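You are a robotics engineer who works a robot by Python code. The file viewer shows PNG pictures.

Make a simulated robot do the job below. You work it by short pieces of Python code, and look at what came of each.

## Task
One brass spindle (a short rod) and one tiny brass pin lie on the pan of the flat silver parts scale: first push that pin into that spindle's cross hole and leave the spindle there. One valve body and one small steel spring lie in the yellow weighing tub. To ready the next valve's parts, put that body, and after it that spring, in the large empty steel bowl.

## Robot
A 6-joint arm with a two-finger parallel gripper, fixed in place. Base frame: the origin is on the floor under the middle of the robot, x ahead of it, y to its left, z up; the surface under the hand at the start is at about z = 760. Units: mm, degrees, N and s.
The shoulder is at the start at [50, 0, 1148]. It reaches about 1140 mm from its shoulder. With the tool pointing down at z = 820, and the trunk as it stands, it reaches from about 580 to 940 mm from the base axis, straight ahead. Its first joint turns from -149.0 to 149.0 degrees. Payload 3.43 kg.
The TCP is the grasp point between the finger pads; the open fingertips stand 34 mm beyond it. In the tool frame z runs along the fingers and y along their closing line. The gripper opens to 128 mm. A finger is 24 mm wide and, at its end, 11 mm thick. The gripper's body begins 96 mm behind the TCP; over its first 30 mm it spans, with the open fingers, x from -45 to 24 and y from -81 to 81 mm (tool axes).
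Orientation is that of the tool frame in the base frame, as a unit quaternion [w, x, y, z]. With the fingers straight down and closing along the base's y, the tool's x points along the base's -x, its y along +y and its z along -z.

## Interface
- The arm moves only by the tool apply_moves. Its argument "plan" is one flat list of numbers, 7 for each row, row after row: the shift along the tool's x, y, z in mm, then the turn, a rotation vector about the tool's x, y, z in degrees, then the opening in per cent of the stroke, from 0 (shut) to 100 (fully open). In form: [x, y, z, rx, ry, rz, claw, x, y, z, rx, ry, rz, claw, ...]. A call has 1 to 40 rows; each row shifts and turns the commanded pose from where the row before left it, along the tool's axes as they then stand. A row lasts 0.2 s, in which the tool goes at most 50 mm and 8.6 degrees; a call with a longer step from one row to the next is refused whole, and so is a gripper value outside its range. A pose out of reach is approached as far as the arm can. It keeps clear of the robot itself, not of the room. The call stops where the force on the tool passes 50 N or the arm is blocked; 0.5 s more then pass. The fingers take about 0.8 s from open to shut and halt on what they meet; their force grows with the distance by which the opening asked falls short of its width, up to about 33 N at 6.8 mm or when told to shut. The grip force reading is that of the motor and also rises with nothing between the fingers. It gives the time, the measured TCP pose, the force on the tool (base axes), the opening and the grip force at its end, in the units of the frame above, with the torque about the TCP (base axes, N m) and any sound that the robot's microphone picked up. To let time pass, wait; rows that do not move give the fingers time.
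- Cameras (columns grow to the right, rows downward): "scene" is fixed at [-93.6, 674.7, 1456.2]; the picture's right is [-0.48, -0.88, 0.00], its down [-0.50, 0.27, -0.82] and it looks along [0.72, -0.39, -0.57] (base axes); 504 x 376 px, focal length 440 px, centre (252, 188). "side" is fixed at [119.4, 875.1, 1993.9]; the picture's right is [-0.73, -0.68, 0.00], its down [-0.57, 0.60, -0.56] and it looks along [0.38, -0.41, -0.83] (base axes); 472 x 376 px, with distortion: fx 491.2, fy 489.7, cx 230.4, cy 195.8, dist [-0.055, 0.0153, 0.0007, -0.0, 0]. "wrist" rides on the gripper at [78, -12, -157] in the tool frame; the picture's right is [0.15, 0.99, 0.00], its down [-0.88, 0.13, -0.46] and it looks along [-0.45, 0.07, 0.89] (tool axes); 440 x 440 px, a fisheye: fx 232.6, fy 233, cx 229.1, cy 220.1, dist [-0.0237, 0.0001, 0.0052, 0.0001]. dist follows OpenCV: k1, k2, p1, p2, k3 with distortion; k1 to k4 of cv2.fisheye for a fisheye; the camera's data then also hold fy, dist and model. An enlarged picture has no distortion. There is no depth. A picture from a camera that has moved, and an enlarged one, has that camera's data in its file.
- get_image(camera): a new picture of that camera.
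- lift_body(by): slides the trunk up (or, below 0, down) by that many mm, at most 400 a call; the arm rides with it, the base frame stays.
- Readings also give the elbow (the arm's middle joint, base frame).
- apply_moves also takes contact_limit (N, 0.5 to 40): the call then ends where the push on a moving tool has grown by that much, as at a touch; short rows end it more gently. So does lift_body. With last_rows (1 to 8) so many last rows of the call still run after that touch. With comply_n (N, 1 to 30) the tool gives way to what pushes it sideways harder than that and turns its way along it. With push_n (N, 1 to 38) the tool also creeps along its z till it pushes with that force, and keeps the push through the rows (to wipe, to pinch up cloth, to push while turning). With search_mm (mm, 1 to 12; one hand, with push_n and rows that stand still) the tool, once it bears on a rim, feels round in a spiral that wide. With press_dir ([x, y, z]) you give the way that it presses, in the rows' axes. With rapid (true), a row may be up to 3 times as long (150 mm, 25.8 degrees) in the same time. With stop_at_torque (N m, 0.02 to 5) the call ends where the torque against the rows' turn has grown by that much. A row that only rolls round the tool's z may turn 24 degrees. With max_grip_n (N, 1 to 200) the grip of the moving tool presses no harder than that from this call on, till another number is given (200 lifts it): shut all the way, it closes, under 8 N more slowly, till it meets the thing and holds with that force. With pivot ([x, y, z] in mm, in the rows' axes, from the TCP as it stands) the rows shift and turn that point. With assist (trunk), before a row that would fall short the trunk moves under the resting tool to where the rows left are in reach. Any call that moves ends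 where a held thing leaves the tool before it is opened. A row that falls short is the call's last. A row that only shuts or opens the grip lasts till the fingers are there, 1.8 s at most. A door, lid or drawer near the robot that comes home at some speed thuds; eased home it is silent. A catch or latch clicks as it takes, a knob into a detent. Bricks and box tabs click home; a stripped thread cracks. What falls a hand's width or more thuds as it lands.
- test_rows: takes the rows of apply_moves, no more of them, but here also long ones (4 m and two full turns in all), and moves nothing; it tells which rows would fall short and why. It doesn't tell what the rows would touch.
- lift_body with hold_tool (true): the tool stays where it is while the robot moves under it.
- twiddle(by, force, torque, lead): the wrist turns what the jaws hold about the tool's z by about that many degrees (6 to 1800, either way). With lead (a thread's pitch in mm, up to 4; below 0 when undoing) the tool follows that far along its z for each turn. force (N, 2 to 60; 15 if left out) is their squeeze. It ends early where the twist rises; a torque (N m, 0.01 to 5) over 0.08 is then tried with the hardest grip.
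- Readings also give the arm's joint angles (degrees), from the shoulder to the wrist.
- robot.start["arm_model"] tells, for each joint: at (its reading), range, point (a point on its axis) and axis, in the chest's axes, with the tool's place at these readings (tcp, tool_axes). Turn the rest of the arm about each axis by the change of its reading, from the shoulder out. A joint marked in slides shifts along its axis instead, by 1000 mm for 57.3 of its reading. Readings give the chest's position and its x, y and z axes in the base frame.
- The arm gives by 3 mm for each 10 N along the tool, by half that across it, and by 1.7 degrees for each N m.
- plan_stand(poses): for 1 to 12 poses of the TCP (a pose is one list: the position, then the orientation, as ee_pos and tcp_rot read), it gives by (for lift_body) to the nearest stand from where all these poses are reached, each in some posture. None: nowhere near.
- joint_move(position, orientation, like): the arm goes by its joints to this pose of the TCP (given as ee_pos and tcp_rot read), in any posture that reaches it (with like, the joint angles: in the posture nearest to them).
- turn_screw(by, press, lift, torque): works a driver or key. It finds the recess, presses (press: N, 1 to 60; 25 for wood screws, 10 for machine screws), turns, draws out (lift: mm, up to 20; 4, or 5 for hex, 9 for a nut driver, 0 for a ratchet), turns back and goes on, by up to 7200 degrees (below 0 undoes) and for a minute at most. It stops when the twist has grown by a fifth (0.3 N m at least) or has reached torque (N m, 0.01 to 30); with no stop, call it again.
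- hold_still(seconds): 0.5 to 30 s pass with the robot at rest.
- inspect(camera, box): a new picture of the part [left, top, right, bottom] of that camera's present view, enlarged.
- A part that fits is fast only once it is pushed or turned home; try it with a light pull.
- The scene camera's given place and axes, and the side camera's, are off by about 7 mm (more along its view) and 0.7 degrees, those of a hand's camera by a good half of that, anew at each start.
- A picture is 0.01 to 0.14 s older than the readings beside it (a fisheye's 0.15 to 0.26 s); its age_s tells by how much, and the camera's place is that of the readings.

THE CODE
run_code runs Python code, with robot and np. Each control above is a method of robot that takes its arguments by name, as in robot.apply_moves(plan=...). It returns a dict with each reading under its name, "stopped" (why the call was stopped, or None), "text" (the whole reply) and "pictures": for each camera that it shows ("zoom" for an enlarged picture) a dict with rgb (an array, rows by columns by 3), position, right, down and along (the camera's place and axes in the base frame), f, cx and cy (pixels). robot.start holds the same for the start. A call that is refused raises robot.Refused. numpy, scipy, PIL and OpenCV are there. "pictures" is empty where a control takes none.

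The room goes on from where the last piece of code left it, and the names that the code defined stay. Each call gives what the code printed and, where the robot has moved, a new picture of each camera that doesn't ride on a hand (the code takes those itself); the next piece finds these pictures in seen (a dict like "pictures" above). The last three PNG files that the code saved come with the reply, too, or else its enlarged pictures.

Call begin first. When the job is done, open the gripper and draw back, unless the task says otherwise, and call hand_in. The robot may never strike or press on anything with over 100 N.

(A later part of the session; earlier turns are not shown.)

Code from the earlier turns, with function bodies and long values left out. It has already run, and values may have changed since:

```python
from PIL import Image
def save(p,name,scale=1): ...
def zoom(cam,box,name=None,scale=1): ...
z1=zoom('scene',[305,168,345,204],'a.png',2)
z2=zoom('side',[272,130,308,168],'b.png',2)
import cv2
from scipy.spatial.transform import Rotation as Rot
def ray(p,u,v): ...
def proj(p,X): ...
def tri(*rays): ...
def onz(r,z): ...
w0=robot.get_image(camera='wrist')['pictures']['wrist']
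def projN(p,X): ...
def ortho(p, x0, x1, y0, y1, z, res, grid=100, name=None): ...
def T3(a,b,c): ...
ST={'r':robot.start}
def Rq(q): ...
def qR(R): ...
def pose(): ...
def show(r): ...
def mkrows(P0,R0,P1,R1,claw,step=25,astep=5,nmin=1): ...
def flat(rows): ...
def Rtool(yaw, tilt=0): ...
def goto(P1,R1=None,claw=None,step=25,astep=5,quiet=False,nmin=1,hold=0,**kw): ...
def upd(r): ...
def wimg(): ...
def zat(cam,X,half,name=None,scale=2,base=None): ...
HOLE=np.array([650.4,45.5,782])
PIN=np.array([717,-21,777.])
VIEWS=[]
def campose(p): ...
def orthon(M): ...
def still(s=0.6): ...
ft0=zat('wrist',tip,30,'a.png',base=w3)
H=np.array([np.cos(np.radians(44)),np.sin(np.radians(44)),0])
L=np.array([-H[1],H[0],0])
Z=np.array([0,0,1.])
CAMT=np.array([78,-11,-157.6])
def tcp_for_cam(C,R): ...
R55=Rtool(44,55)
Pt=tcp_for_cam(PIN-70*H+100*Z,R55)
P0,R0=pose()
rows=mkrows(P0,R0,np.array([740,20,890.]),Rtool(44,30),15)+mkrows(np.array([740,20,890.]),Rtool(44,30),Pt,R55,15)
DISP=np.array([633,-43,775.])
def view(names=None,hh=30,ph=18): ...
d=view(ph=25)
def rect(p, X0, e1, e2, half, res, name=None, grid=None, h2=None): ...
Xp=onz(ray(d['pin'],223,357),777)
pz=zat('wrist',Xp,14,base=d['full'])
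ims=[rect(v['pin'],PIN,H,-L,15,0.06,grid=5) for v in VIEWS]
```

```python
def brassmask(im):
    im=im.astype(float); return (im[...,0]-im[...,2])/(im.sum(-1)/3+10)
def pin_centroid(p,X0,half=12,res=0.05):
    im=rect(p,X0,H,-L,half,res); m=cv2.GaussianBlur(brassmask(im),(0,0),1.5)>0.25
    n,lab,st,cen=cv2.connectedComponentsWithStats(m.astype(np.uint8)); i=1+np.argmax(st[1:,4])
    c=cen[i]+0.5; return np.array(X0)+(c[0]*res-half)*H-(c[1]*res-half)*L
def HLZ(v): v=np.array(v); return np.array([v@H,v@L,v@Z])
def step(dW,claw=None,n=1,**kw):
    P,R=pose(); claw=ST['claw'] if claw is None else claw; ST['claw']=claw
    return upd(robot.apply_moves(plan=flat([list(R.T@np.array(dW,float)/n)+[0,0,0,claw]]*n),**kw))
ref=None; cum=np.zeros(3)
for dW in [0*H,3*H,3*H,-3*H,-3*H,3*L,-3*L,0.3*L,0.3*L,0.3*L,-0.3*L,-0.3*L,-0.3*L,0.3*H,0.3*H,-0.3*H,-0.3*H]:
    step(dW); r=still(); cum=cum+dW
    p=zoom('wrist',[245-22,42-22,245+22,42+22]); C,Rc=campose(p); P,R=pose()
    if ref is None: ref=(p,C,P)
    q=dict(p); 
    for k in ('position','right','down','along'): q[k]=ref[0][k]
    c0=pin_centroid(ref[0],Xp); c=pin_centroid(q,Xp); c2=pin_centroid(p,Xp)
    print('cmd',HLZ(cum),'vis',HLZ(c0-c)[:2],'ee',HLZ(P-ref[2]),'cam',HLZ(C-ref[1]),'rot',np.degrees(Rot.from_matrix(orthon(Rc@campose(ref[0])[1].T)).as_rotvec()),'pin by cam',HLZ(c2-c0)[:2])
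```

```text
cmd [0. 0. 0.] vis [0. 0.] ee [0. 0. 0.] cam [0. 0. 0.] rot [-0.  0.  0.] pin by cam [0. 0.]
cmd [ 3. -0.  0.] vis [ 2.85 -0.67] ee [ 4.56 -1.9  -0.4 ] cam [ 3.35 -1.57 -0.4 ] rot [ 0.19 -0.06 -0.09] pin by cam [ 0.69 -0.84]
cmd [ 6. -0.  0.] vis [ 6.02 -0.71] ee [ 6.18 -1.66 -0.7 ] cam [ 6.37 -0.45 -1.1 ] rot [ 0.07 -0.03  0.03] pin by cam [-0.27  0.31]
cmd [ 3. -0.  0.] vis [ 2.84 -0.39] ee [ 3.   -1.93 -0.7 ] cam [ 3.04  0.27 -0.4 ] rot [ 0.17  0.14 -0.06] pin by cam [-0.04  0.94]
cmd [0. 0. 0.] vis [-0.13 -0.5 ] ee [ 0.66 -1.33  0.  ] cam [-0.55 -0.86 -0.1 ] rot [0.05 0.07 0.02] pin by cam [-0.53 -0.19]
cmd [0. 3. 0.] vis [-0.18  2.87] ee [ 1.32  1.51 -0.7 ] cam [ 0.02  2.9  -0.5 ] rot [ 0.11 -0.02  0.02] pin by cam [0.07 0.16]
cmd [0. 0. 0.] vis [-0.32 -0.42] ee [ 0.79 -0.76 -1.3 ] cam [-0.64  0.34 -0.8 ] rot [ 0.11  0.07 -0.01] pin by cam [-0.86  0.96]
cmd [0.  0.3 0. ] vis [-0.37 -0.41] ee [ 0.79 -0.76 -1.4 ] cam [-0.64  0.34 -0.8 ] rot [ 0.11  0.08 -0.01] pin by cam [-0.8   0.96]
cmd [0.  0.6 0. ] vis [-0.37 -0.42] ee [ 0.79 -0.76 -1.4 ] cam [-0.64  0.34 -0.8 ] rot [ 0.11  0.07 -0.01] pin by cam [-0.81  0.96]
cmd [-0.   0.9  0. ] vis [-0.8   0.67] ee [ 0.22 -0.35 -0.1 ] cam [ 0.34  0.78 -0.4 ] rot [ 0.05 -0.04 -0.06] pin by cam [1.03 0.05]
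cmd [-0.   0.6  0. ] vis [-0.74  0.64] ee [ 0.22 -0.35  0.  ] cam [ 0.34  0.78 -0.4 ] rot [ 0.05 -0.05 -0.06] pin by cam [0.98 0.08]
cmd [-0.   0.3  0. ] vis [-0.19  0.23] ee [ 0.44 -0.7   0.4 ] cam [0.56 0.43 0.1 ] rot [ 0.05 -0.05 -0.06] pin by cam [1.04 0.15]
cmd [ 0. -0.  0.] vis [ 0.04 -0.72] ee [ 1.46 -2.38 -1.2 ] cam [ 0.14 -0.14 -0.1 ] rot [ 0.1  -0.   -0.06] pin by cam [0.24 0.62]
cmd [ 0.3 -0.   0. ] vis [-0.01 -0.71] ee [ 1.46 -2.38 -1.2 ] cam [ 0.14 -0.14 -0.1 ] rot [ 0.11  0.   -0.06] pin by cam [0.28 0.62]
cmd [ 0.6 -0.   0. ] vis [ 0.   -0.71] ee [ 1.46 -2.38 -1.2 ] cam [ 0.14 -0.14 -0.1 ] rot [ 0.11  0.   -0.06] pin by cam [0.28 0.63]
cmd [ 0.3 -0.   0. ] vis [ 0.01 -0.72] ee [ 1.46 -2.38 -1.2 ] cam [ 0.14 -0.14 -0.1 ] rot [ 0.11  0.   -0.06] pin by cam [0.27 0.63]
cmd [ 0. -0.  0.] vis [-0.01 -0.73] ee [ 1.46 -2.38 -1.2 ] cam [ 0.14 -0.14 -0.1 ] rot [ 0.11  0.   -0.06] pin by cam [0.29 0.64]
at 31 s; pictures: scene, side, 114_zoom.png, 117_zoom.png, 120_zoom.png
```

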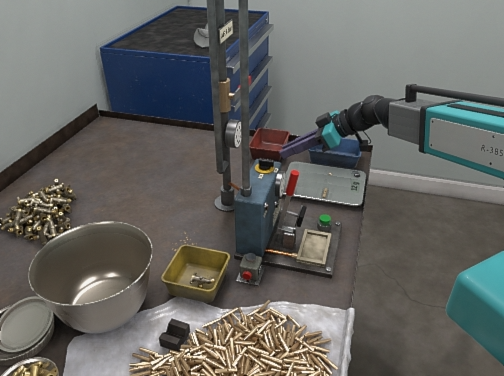

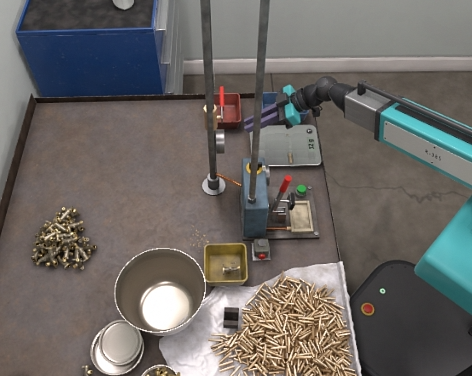

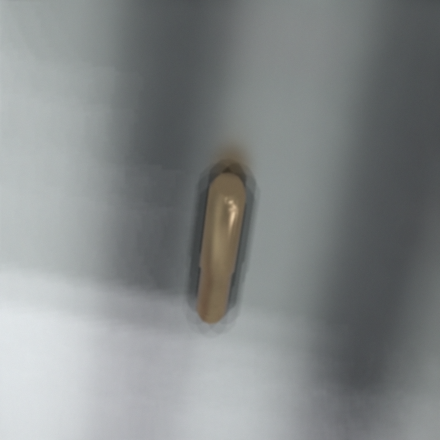

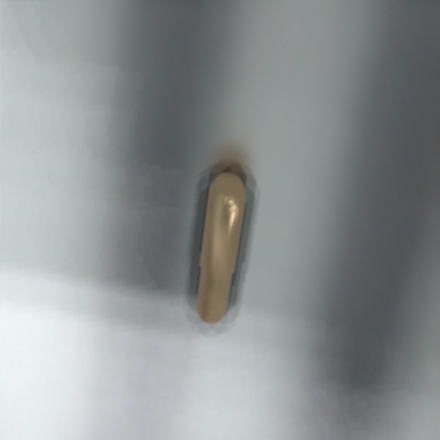

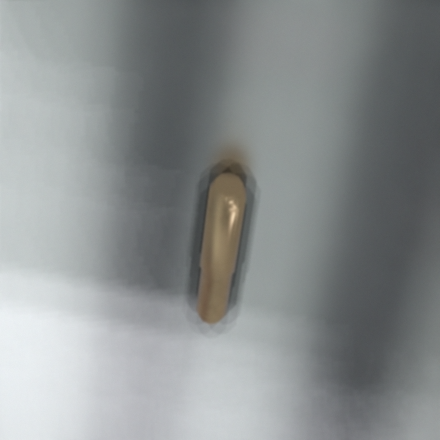

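```python
CMD={'P':ref[2]+0.9*H-1.5*L-0.7*Z,'R':orthon(pose()[1])}
def send(rows,quiet=False,**kw):
    rows=[list(x) for x in rows]
    while rows:
        part=rows[:40]; rows=rows[40:]
        r=upd(robot.apply_moves(plan=flat(part),**kw))
        for x in part:
            CMD['P']=CMD['P']+CMD['R']@np.array(x[:3]); CMD['R']=CMD['R']@Rot.from_rotvec(np.radians(x[3:6])).as_matrix()
        ST['claw']=part[-1][6]
        P,R=pose(); e=P-CMD['P']; ea=np.degrees(Rot.from_matrix(R@CMD['R'].T).as_rotvec())
        if r['stopped'] or np.linalg.norm(e)>4 or np.linalg.norm(ea)>1.5:
            print('  !! resync; stopped=',r['stopped'],'err',e,ea); CMD['P']=P; CMD['R']=R; break
    if not quiet: print('t',r['time'],'ee',r['ee_pos'],'ee-cmd HLZ',HLZ(e),'ang',ea,'F',r['wrist_force'],r.get('mean force',''),'w',r['width'],'g',r['grasp_force'],'J',r['joint angles'])
    return r
def go(P1,R1=None,claw=None,step=25,astep=5,quiet=False,nmin=1,hold=0,**kw):
    if R1 is None: R1=CMD['R']
    if claw is None: claw=ST['claw']
    return send(mkrows(CMD['P'],CMD['R'],np.array(P1,float),R1,claw,step,astep,nmin)+[[0,0,0,0,0,0,claw]]*hold,quiet,**kw)
def rel(dW,**kw): return go(CMD['P']+np.array(dW,float),**kw)
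AT=np.array([12,0,34.])
def goA(A,R=None,**kw):
    R=CMD['R'] if R is None else R
    return go(np.array(A,float)-R@AT,R,**kw)
def curA(): return CMD['P']+CMD['R']@AT
R75=Rtool(44,75)
print(curA())
goA(PIN+20*H+75*Z,R55)
goA(PIN+0*H+60*Z,R75,astep=3)
d=view(); save(d['full'],'w.png',2)
zoom('scene',[270,90,470,250],'b.png',2);
```

```text
[799.81  74.44 821.6 ]
t 32.3 ee [717.4, -21.1, 881.3] ee-cmd HLZ [ 1.19 -0.35 -0.03] ang [-0.22  0.18  0.04] F [-0.2, 0.5, -0.1]  w 19.1 g 0.1 J [17.2, 77.3, 0.0, 2.3, 56.3, -59.2, -83.9]
t 34.0 ee [696.0, -41.6, 857.5] ee-cmd HLZ [ 0.32 -0.23  0.11] ang [-0.03 -0.21 -0.25] F [-0.2, -0.1, 0.0]  w 19.1 g 0.2 J [23.6, 66.4, 0.0, 2.5, 84.4, -63.7, -109.5]
4 cam in tool [  76.89  -12.04 -159.73] C [ 578.6 -170.3  824.5] ['full', 'r', 'hole', 'pin', 'disp']
at 35 s; pictures: scene, side, w.png, b.png
```

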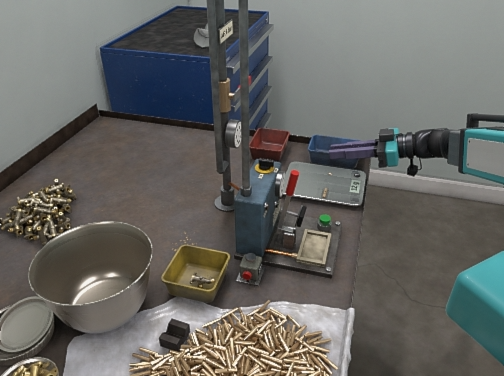

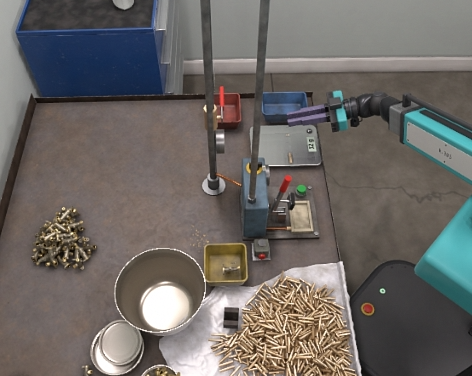

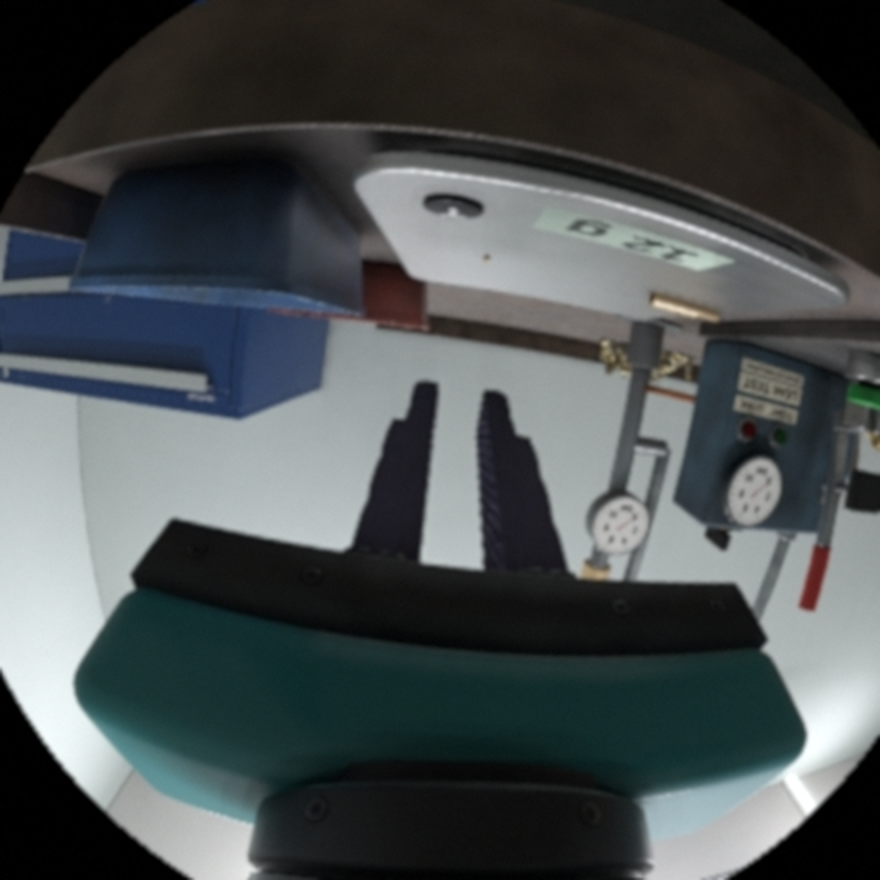

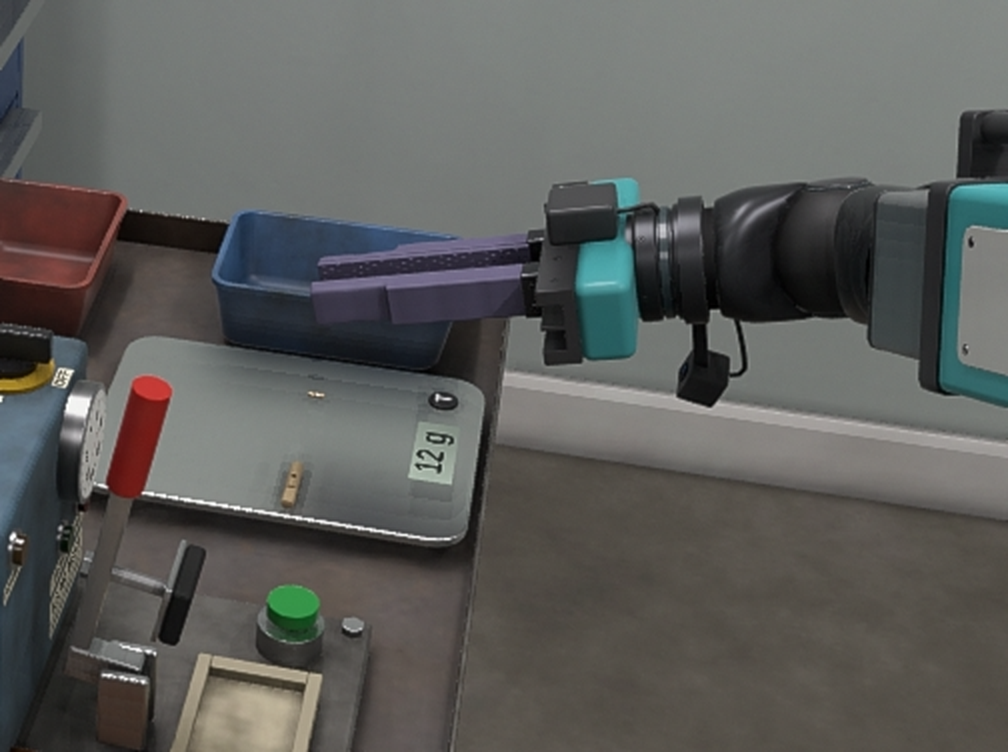

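```python
def blob_px(p,thr=0.25):
    m=cv2.GaussianBlur(brassmask(p['rgb']),(0,0),1.0)>thr
    n,lab,st,cen=cv2.connectedComponentsWithStats(m.astype(np.uint8)); i=1+np.argmax(st[1:,4])
    return cen[i]+0.5,st[i]
tiles=[]
for i,v in enumerate(VIEWS):
    c,st=blob_px(v['pin']); v['pin_px']=c; print(i,c,st)
    p=v['hole']; c,st=blob_px(p); x0=int(st[0]+st[2]/2)-140; y0=int(st[1]+st[3]/2)-50
    x0=min(max(x0,0),440-280); y0=min(max(y0,0),440-100)
    print('   crop',x0,y0)
    tiles.append(cv2.resize(p['rgb'][y0:y0+100,x0:x0+280].astype(np.uint8),None,fx=3,fy=3,interpolation=cv2.INTER_CUBIC))
Image.fromarray(np.vstack(tiles[:3])).save('a.png'); Image.fromarray(np.vstack(tiles[3:])).save('b.png')
```

```text
0 [255.48 237.44] [248 209  16  59 605]
   crop 115 188
1 [263.77 239.6 ] [ 254  207   20   68 1045]
   crop 110 197
2 [244.84 271.02] [ 233  231   25   82 1305]
   crop 84 219
3 [223.5  353.21] [ 207  294   34  121 2549]
   crop 28 329
4 [230.66 304.08] [219 292  23  26 418]
   crop 78 230
at 35 s; pictures: a.png, b.png
```

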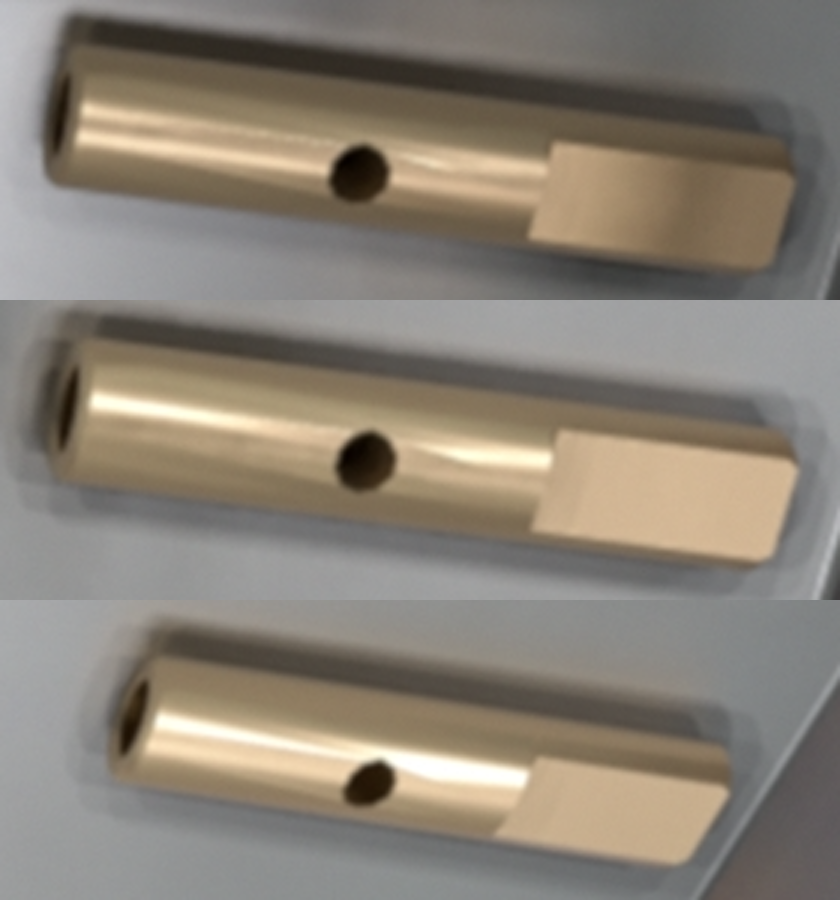

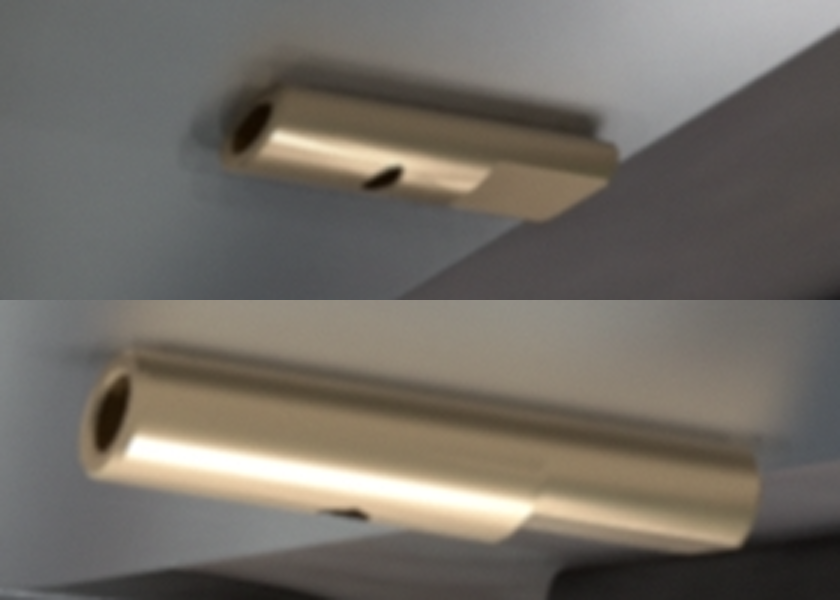

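```python
from scipy.optimize import least_squares
crop=[(115,188),(110,197),(84,219),(28,329),(78,230)]
hp=[(359,174),(365,161),(369,183),(382,178),(346,215)]
fc=[(552,142),(557,130),(536,157),(494,160),(549,190)]
for v,c,h,f in zip(VIEWS,crop,hp,fc):
    v['hole_px']=np.array(c)+np.array(h)/3; v['fc_px']=np.array(c)+np.array(f)/3
# nominal camera-in-tool rotation (mean)
RCT=orthon(sum(Rq(v['r']['tcp_rot']).T@campose(v['full'])[1] for v in VIEWS)+Rq(robot.start['tcp_rot']).T@campose(w0)[1])
print(np.round(RCT,4).tolist())
CAMN=np.array([78,-12,-157.])
def camdir(p,u,v):
    o,d=ray(p,u,v); return campose(p)[1].T@d
obs=[]
for i,v in enumerate(VIEWS):
    obs.append((i,0,camdir(v['pin'],*v['pin_px']),0.15)); obs.append((i,1,camdir(v['hole'],*v['hole_px']),0.15 if i<4 else 0.4)); obs.append((i,2,camdir(v['hole'],*v['fc_px']),0.15 if i<4 else 0.4))
tipdir=camdir(ft0,476/2,517/2)
def toolpose_est(v):
    C,Rc=campose(v['full']); R1=orthon(Rc)@RCT.T; R2=Rq(v['r']['tcp_rot']); R=orthon(R1+R2)
    return 0.5*(C-R@CAMN+np.array(v['r']['ee_pos'])),R
TP=[toolpose_est(v) for v in VIEWS]
def resid(x):
    ct=CAMN+x[:3]; Rct=RCT@Rot.from_rotvec(np.radians(x[3:6])).as_matrix(); X=x[6:15].reshape(3,3); dp=x[15:].reshape(-1,6)
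    res=list(x[:3]/3)+list(x[3:6]/0.4)+list((dp[:,:3]/0.4).ravel())+list((dp[:,3:]/0.07).ravel())
    for i,j,dc,s in obs:
        P,R=TP[i]; P=P+dp[i,:3]; R=Rot.from_rotvec(np.radians(dp[i,3:])).as_matrix()@R
        res+=list(np.cross(X[j]-(P+R@ct),R@Rct@dc)/s)
    res+=list(np.cross(np.array([11.5,0,33.5])-ct,Rct@tipdir)/0.4)
    return np.array(res)
x0=np.r_[np.zeros(6),PIN,HOLE,HOLE+10*L,np.zeros(6*len(VIEWS))]
s=least_squares(resid,x0); cov=np.linalg.inv(s.jac.T@s.jac); sd=np.sqrt(np.diag(cov))
print('cost',2*s.cost,len(s.fun)); print('mount',s.x[:6],sd[:6]); print(s.x[6:15].reshape(3,3),sd[6:15]); print(s.x[15:].reshape(-1,6))
CT=CAMN+s.x[:3]; RCT2=RCT@Rot.from_rotvec(np.radians(s.x[3:6])).as_matrix()
PIN=s.x[6:9].copy(); HOLE=s.x[9:12].copy()
```

```text
[[0.1475, -0.8808, -0.4499], [0.9891, 0.1308, 0.0682], [-0.0012, -0.455, 0.8905]]
cost 18.65565249797149 84
mount [ 6.04 -0.26 -6.29  0.   -0.2  -0.08] [0.83 0.71 0.82 0.22 0.16 0.21]
[[712.48 -22.12 779.49]
 [645.48  45.04 785.71]
 [636.71  50.55 783.73]] [0.52 0.48 0.56 0.57 0.52 0.67 0.6  0.54 0.7 ]
[[ 0.02  0.16  0.03  0.01  0.   -0.01]
 [ 0.03 -0.35  0.29 -0.02  0.    0.01]
 [ 0.25 -0.05 -0.17 -0.   -0.02 -0.02]
 [-0.2   0.03 -0.05 -0.01 -0.01  0.03]
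 [-0.09  0.22 -0.09  0.02  0.01 -0.01]]
at 35 s; pictures: none, as the robot has not moved
```

```python
def truecam(p,P=None,R=None):
    # picture with the calibrated mount; tool pose from the given one or from the readings
    if P is None:
        P,R=toolpose_est(dict(full=p,r=ST['r']))
    q=dict(p); Rc=R@RCT2; q['position']=P+R@CT; q['right'],q['down'],q['along']=Rc[:,0],Rc[:,1],Rc[:,2]; return q
def toolcam(p): return truecam(p,np.zeros(3),np.eye(3))
R75=Rtool(44.5,75)
A0=PIN-0.9*H; A0[2]=778
goA(A0+30*Z,R75,step=10); still()
w=wimg(); pz=zoom('wrist',[190,140,270,220]); q=truecam(pz,CMD['P'],CMD['R'])
im=cv2.resize(pz['rgb'].astype(np.uint8),None,fx=2,fy=2,interpolation=cv2.INTER_CUBIC)
for X in (PIN,curA(),curA()+9.55*L,curA()-9.55*L):
    cv2.drawMarker(im,tuple(int(t) for t in proj(q,X)*2),(255,0,0),cv2.MARKER_CROSS,12,1)
Image.fromarray(im).save('a.png')
goA(A0+8*Z,R75,step=5,contact_limit=3); still()
zoom('scene',[315,160,355,190],'b.png',2); zoom('side',[272,125,310,155],'c.png',2);
```

```text
t 35.7 ee [689.7, -43.1, 829.3] ee-cmd HLZ [-0.33  0.99  0.91] ang [-0.04 -0.19 -0.16] F [-0.1, 0.7, -0.8]  w 19.1 g 0.1 J [24.0, 63.6, 0.0, 3.2, 85.4, -64.3, -112.6]
t 37.7 ee [689.4, -43.8, 805.9] ee-cmd HLZ [-1.03  0.69 -0.49] ang [-0.07 -0.11 -0.14] F [0.2, -0.2, 0.2]  w 19.1 g 0.2 J [24.1, 61.6, 0.0, 3.7, 86.3, -64.2, -114.8]
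at 38 s; pictures: scene, side, a.png, b.png, c.png
```

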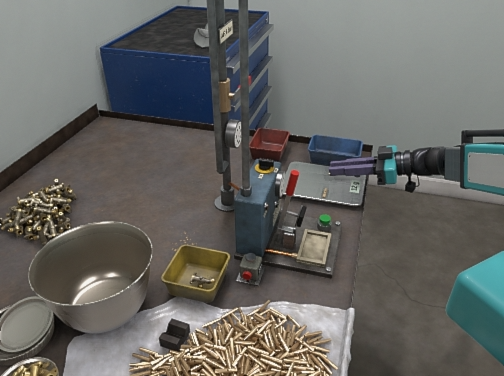

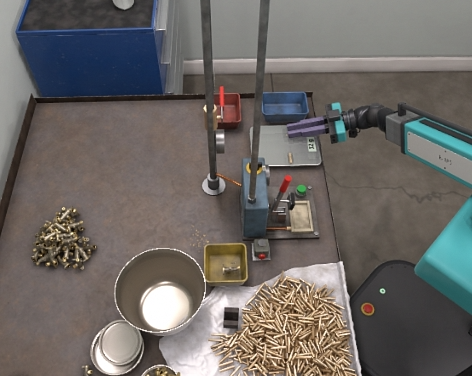

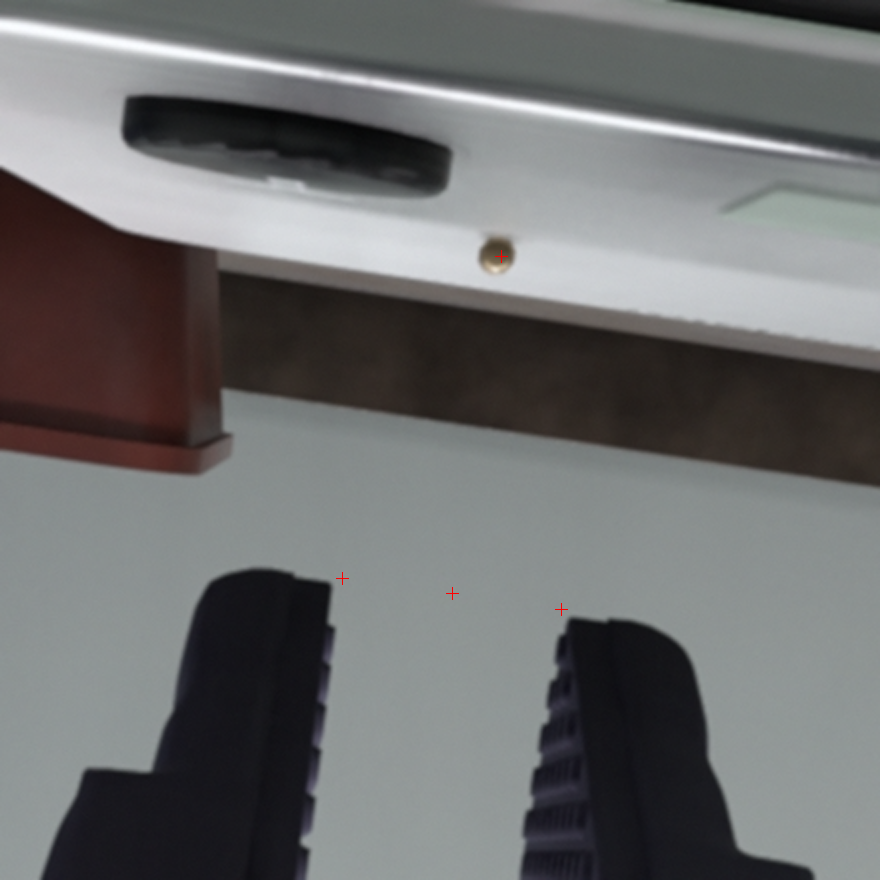

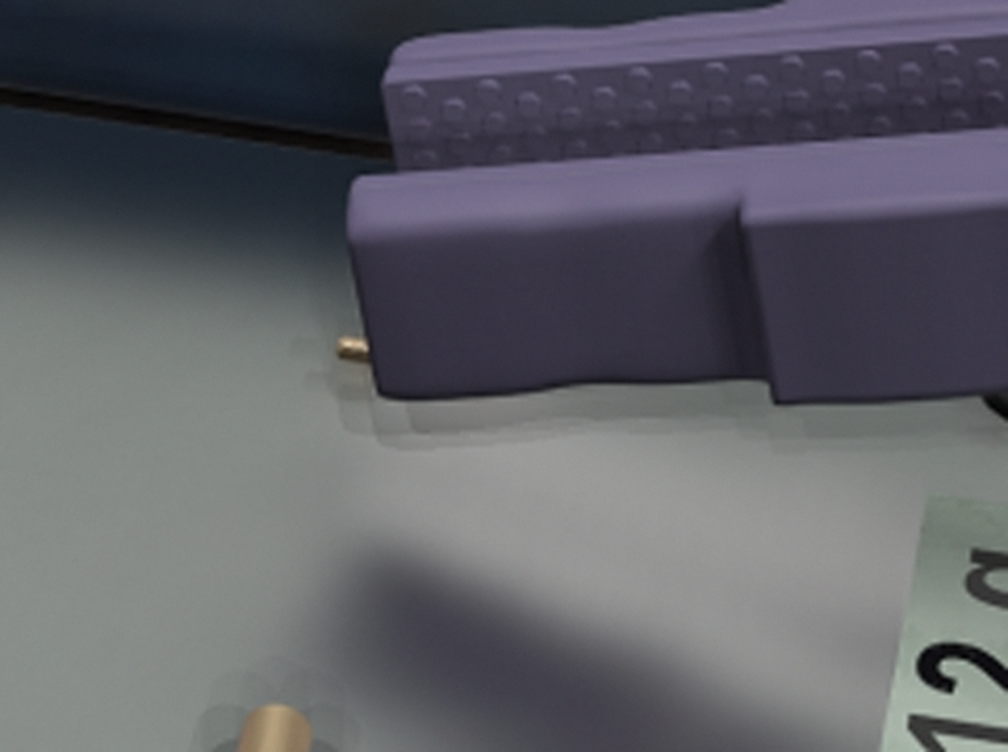

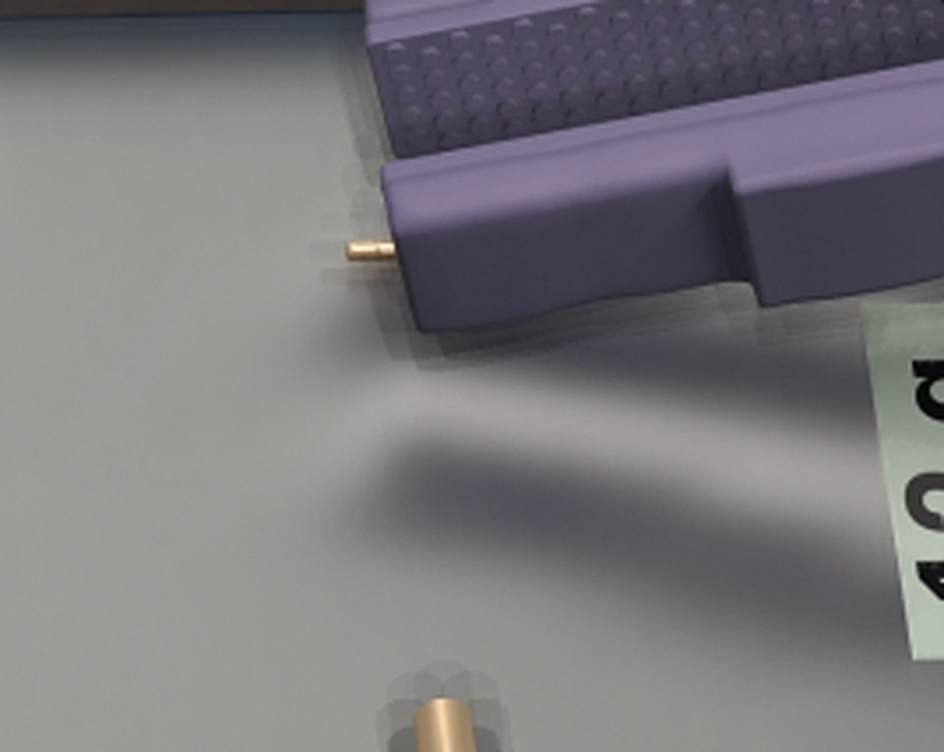

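```python
def dispimg():
    p=zoom('side',[300,134,324,156]); im=np.rot90(p['rgb'].astype(np.uint8),-1)
    return cv2.resize(im,None,fx=0.4,fy=0.4,interpolation=cv2.INTER_AREA).copy()
def sheet(tiles,name,ncol=6):
    h=max(t.shape[0] for t in tiles); w=max(t.shape[1] for t in tiles)
    nr=-(-len(tiles)//ncol); im=np.zeros((nr*h,min(ncol,len(tiles))*w,3),np.uint8)
    for i,t in enumerate(tiles): im[i//ncol*h:i//ncol*h+t.shape[0],i%ncol*w:i%ncol*w+t.shape[1]]=t
    Image.fromarray(im).save(name)
def lab(im,s):
    im=np.ascontiguousarray(im); cv2.putText(im,s,(3,15),0,0.5,(255,0,0),1); return im
f0=np.array(still(1.5)['mean force']); print(f0)
tiles=[]
for z in [782,781,780,779.3,778.6,778,777.4,776.8,776.2]:
    A=curA(); A[2]=z; goA(A,quiet=True,nmin=2); r=still(1.0); f=np.array(r['mean force'])-f0
    print(z,r['ee_pos'],f); tiles.append(lab(dispimg(),str(z)))
    if f[2]>0.8: break
sheet(tiles,'a.png')
zoom('scene',[315,160,355,190],'b.png',2); zoom('side',[272,125,310,155],'c.png',2);
```

```text
[0.03 0.23 0.05]
782 [690.5, -43.9, 803.5] [-0.03 -0.22 -0.12]
781 [690.5, -43.2, 801.6] [ 0.14 -0.21  0.28]
780 [690.8, -43.7, 800.1] [ 0.11 -0.37  0.06]
779.3 [689.2, -44.5, 799.2] [ 0.11 -0.22  0.2 ]
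778.6 [689.2, -44.5, 799.2] [0.22 0.02 0.17]
778 [689.7, -44.9, 798.7] [-0.08  0.1  -0.24]
777.4 [690.3, -45.1, 798.5] [-0.22 -0.16 -0.08]
776.8 [690.1, -45.1, 798.2] [-0.36 -0.24  2.5 ]
at 52 s; pictures: scene, side, a.png, b.png, c.png
```

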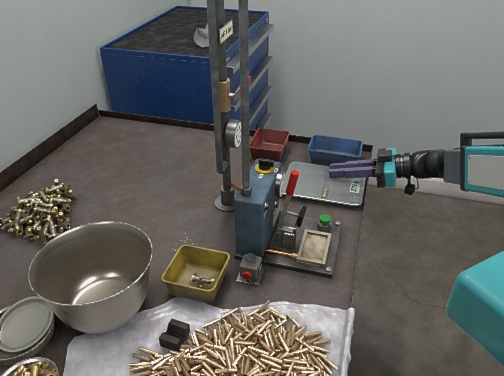

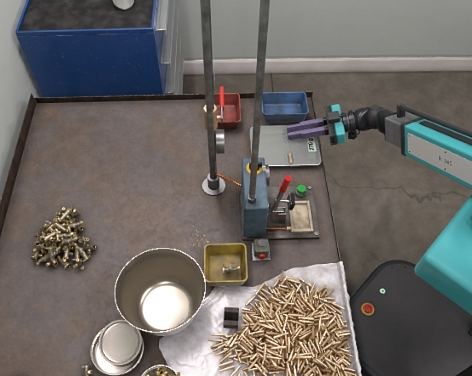

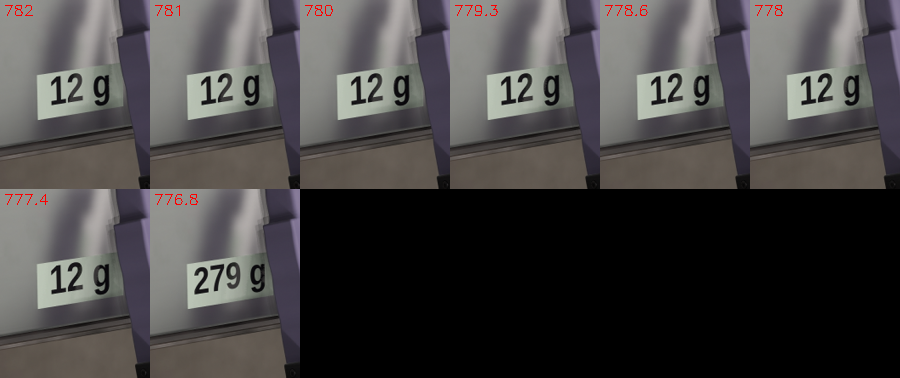

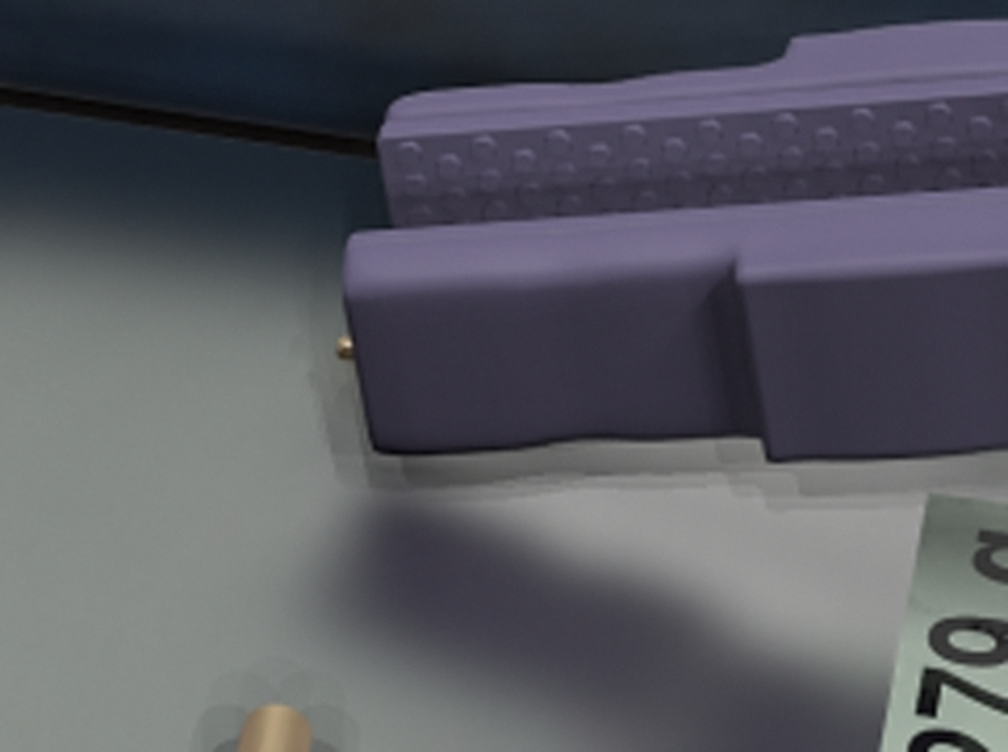

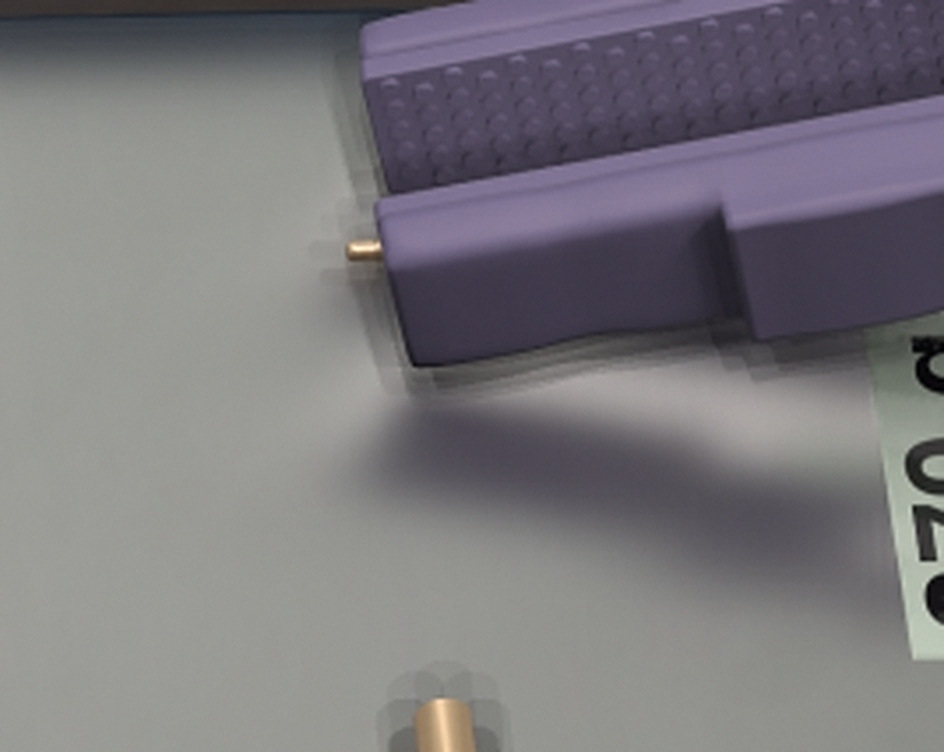

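```python
def shiftcam(p,X,uv):
    q=dict(p); d=np.array(uv)-proj(p,X); q['cx']=p['cx']+d[0]; q['cy']=p['cy']+d[1]; return q
def drawpts(im,q,pts,sc,col=(255,0,0),line=False):
    uv=[tuple(int(round(t)) for t in proj(q,X)*sc) for X in pts]
    if line:
        for a_,b_ in zip(uv[:-1],uv[1:]): cv2.line(im,a_,b_,col,1)
    else:
        for a_ in uv: cv2.drawMarker(im,a_,col,cv2.MARKER_CROSS,10,1)
def big(p,sc): return cv2.resize(p['rgb'].astype(np.uint8),None,fx=sc,fy=sc,interpolation=cv2.INTER_CUBIC)
# image offset of each fixed camera from the first pin pictures (z1 scene, z2 side)
def fixcam(p,p0,uv0,X):
    d=(np.array(uv0)-proj(p0,X))/p0['f']; q=dict(p); q['cx']=p['cx']+d[0]*p['f']; q['cy']=p['cy']+d[1]*p['f']; return q
PINUV={'scene':(z1,(304,63.5)),'side':(z2,(210.8,49))}
for cam,box,name in (('scene',[320,164,340,179],'a.png'),('side',[278,126,298,144],'b.png')):
    p=zoom(cam,box); q=fixcam(p,*PINUV[cam],PIN); im=big(p,2)
    P,R=CMD['P']+0.5*Z,CMD['R']; w2_=9.55
    for y in (-w2_,w2_,w2_+11):
        drawpts(im,q,[P+R@np.array(t) for t in ([-12,y,20],[-12,y,34],[12,y,34],[12,y,20])],2,(0,255,0),True)
    drawpts(im,q,[PIN+4.9*H,PIN-4.9*H],2)
    Image.fromarray(im).save(name)
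```

```text
at 52 s; pictures: a.png, b.png
```

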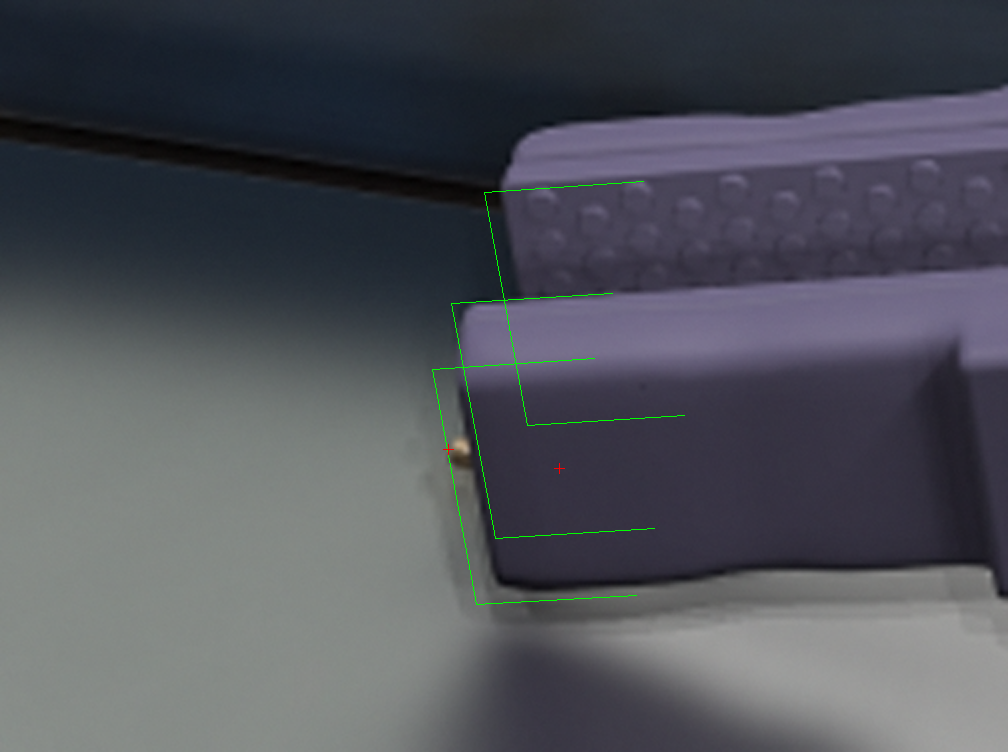

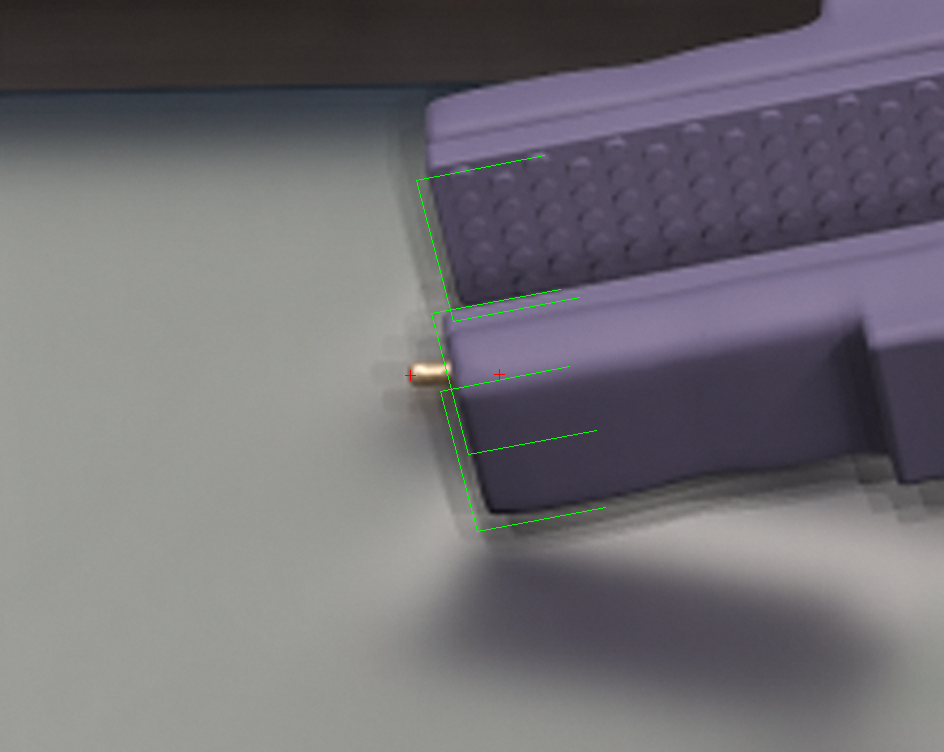

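```python
A=curA(); A[2]=780; goA(A,nmin=2,quiet=True)
A=A+1.3*H+0.6*L; goA(A,nmin=2,claw=7,hold=3)
tiles=[]
for z in [778.6,778,777.6,777.3,777.0,776.7]:
    A[2]=z; goA(A,quiet=True,nmin=2); r=still(1.0); f=np.array(r['mean force'])-f0
    print(z,r['ee_pos'],f); tiles.append(lab(dispimg(),str(z)))
    if f[2]>0.55: break
sheet(tiles,'c.png')
def overlay():
  for cam,box,name in (('scene',[320,164,340,179],'a.png'),('side',[278,126,298,144],'b.png')):
    p=zoom(cam,box); q=fixcam(p,*PINUV[cam],PIN); im=big(p,2)
    P,R=CMD['P']+0.3*Z,CMD['R']; w2_=ST['r']['width']/2
    for y in (-w2_,w2_,w2_+11):
        drawpts(im,q,[P+R@np.array(t) for t in ([-12,y,20],[-12,y,34],[12,y,34],[12,y,20])],2,(0,255,0),True)
    drawpts(im,q,[PIN+4.9*H,PIN-4.9*H],2)
    Image.fromarray(im).save(name)
overlay(); print(HLZ(curA()-PIN))
```

```text
t 54.7 ee [690.2, -41.7, 801.5] ee-cmd HLZ [-0.29  1.05  1.11] ang [-0.07 -0.11 -0.14] F [0.6, 0.1, 0.4] [-0.13, 0.12, -0.1] w 8.0 g 0.1 J [23.9, 61.2, 0.0, 3.9, 86.5, -64.0, -115.3]
778.6 [688.9, -42.6, 799.2] [-0.19 -0.18  0.19]
778 [690.4, -43.1, 798.6] [-0.17 -0.47  0.29]
777.6 [690.4, -43.1, 798.6] [ 0.04 -0.09  0.18]
777.3 [690.6, -43.0, 800.2] [-0.13 -0.04  0.27]
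777.0 [690.7, -43.0, 800.2] [-0.17  0.02 -0.01]
776.7 [690.4, -43.1, 800.1] [ 0.17 -0.21  2.61]
[ 0.4   0.6  -2.79]
at 64 s; pictures: scene, side, c.png, a.png, b.png
```

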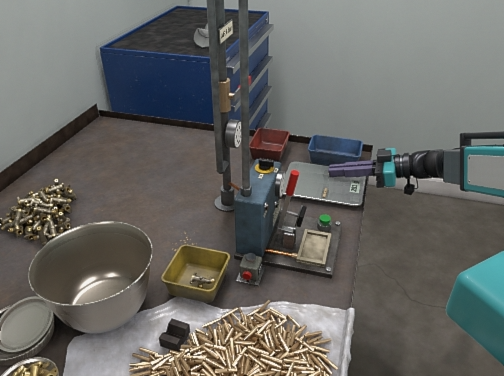

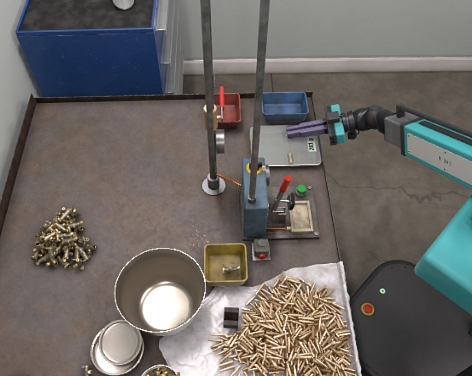

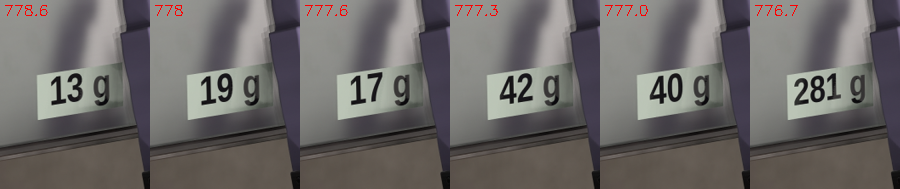

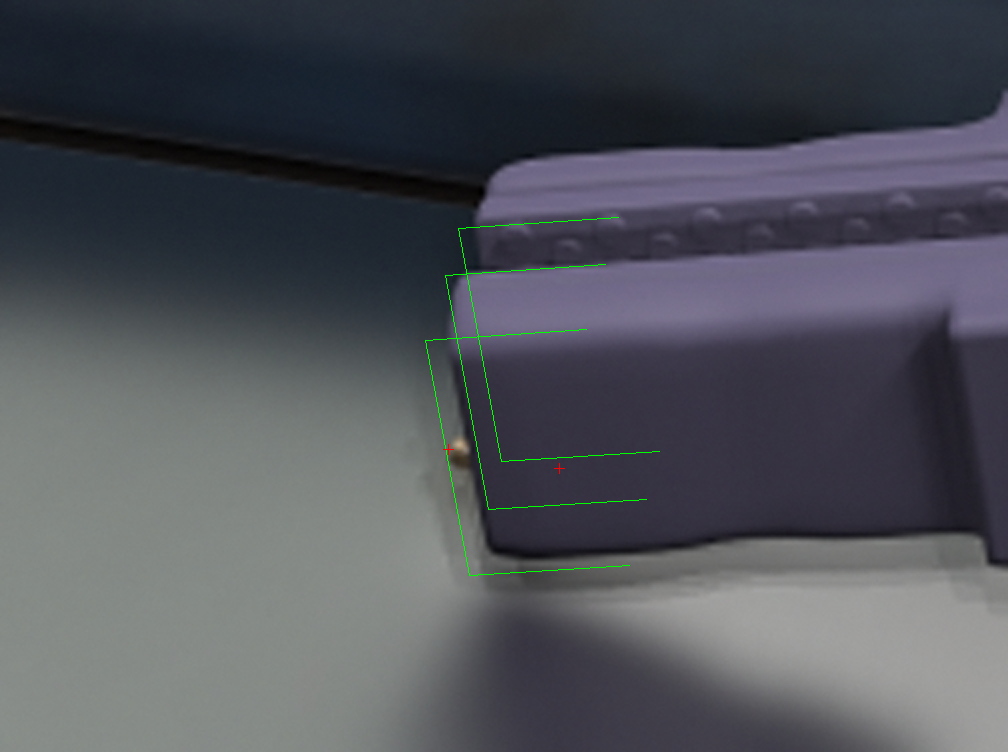

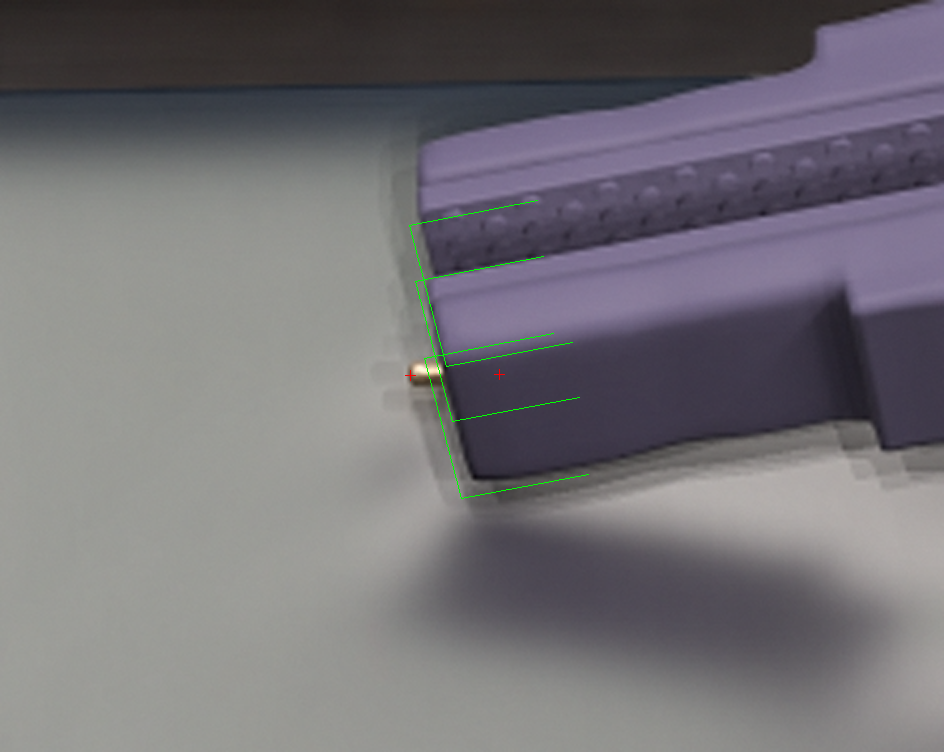

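```python
A[2]=777.7; goA(A,nmin=2); r=still(0.8); t0=lab(dispimg(),'before')
r=send([[0,0,0,0,0,0,0]]*4,max_grip_n=15); r=still(0.8); show(r); t1=lab(dispimg(),'shut')
p=zoom('side',[278,126,298,144]); tA=big(p,1.5)
rel(3*Z,nmin=3); r=still(0.8); t2=lab(dispimg(),'up3')
rel(25*Z,step=8); r=still(0.8); show(r); t3=lab(dispimg(),'up28')
p=zoom('side',[278,122,298,140]); 
sheet([tA,big(p,1.5)],'a.png'); sheet([t0,t1,t2,t3],'b.png')
pz=zoom('wrist',[210,172,250,212],'c.png',2)
```

```text
t 64.5 ee [690.3, -43.1, 800.2] ee-cmd HLZ [-1.2  -0.03  2.11] ang [-0.07 -0.11 -0.14] F [-0.3, -0.7, 0.5]  w 8.0 g 0.2 J [24.0, 61.0, 0.0, 4.0, 86.6, -64.0, -115.5]
t 66.7 ee [690.1, -43.1, 800.2] ee-cmd HLZ [-1.34  0.11  2.11] ang [-0.15 -0.04  0.12] F [-0.5, -1.3, -0.6] [-0.05, -0.1, 0.25] w 2.2 g 17.6 J [24.0, 61.0, 0.0, 3.9, 86.7, -64.0, -115.5]
t 67.5 pos [690.1, -43.1, 800.2] q [0.563, -0.302, 0.734, 0.23] F [-0.1, 0.4, -0.2] w 2.2 g 17.1 J [24.0, 61.0, 0.0, 3.9, 86.6, -64.0, -115.5] stopped None
t 68.4 ee [689.8, -42.7, 802.6] ee-cmd HLZ [-1.28  0.61  1.51] ang [-0.12 -0.05 -0.32] F [0.2, -0.6, -0.1]  w 2.2 g 17.3 J [23.9, 61.3, 0.0, 3.8, 86.5, -64.0, -115.2]
t 70.4 ee [689.3, -42.4, 825.9] ee-cmd HLZ [-1.43  1.17 -0.19] ang [-0.07 -0.11 -0.14] F [-0.5, -0.3, -0.4]  w 2.2 g 17.0 J [23.9, 63.4, 0.0, 3.2, 85.4, -64.2, -112.8]
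t 71.2 pos [689.3, -42.4, 825.8] q [0.564, -0.301, 0.734, 0.229] F [-1.0, 0.1, 0.5] w 2.2 g 17.5 J [23.9, 63.4, 0.0, 3.2, 85.5, -64.2, -112.8] stopped None
at 71 s; pictures: scene, side, a.png, b.png, c.png
```

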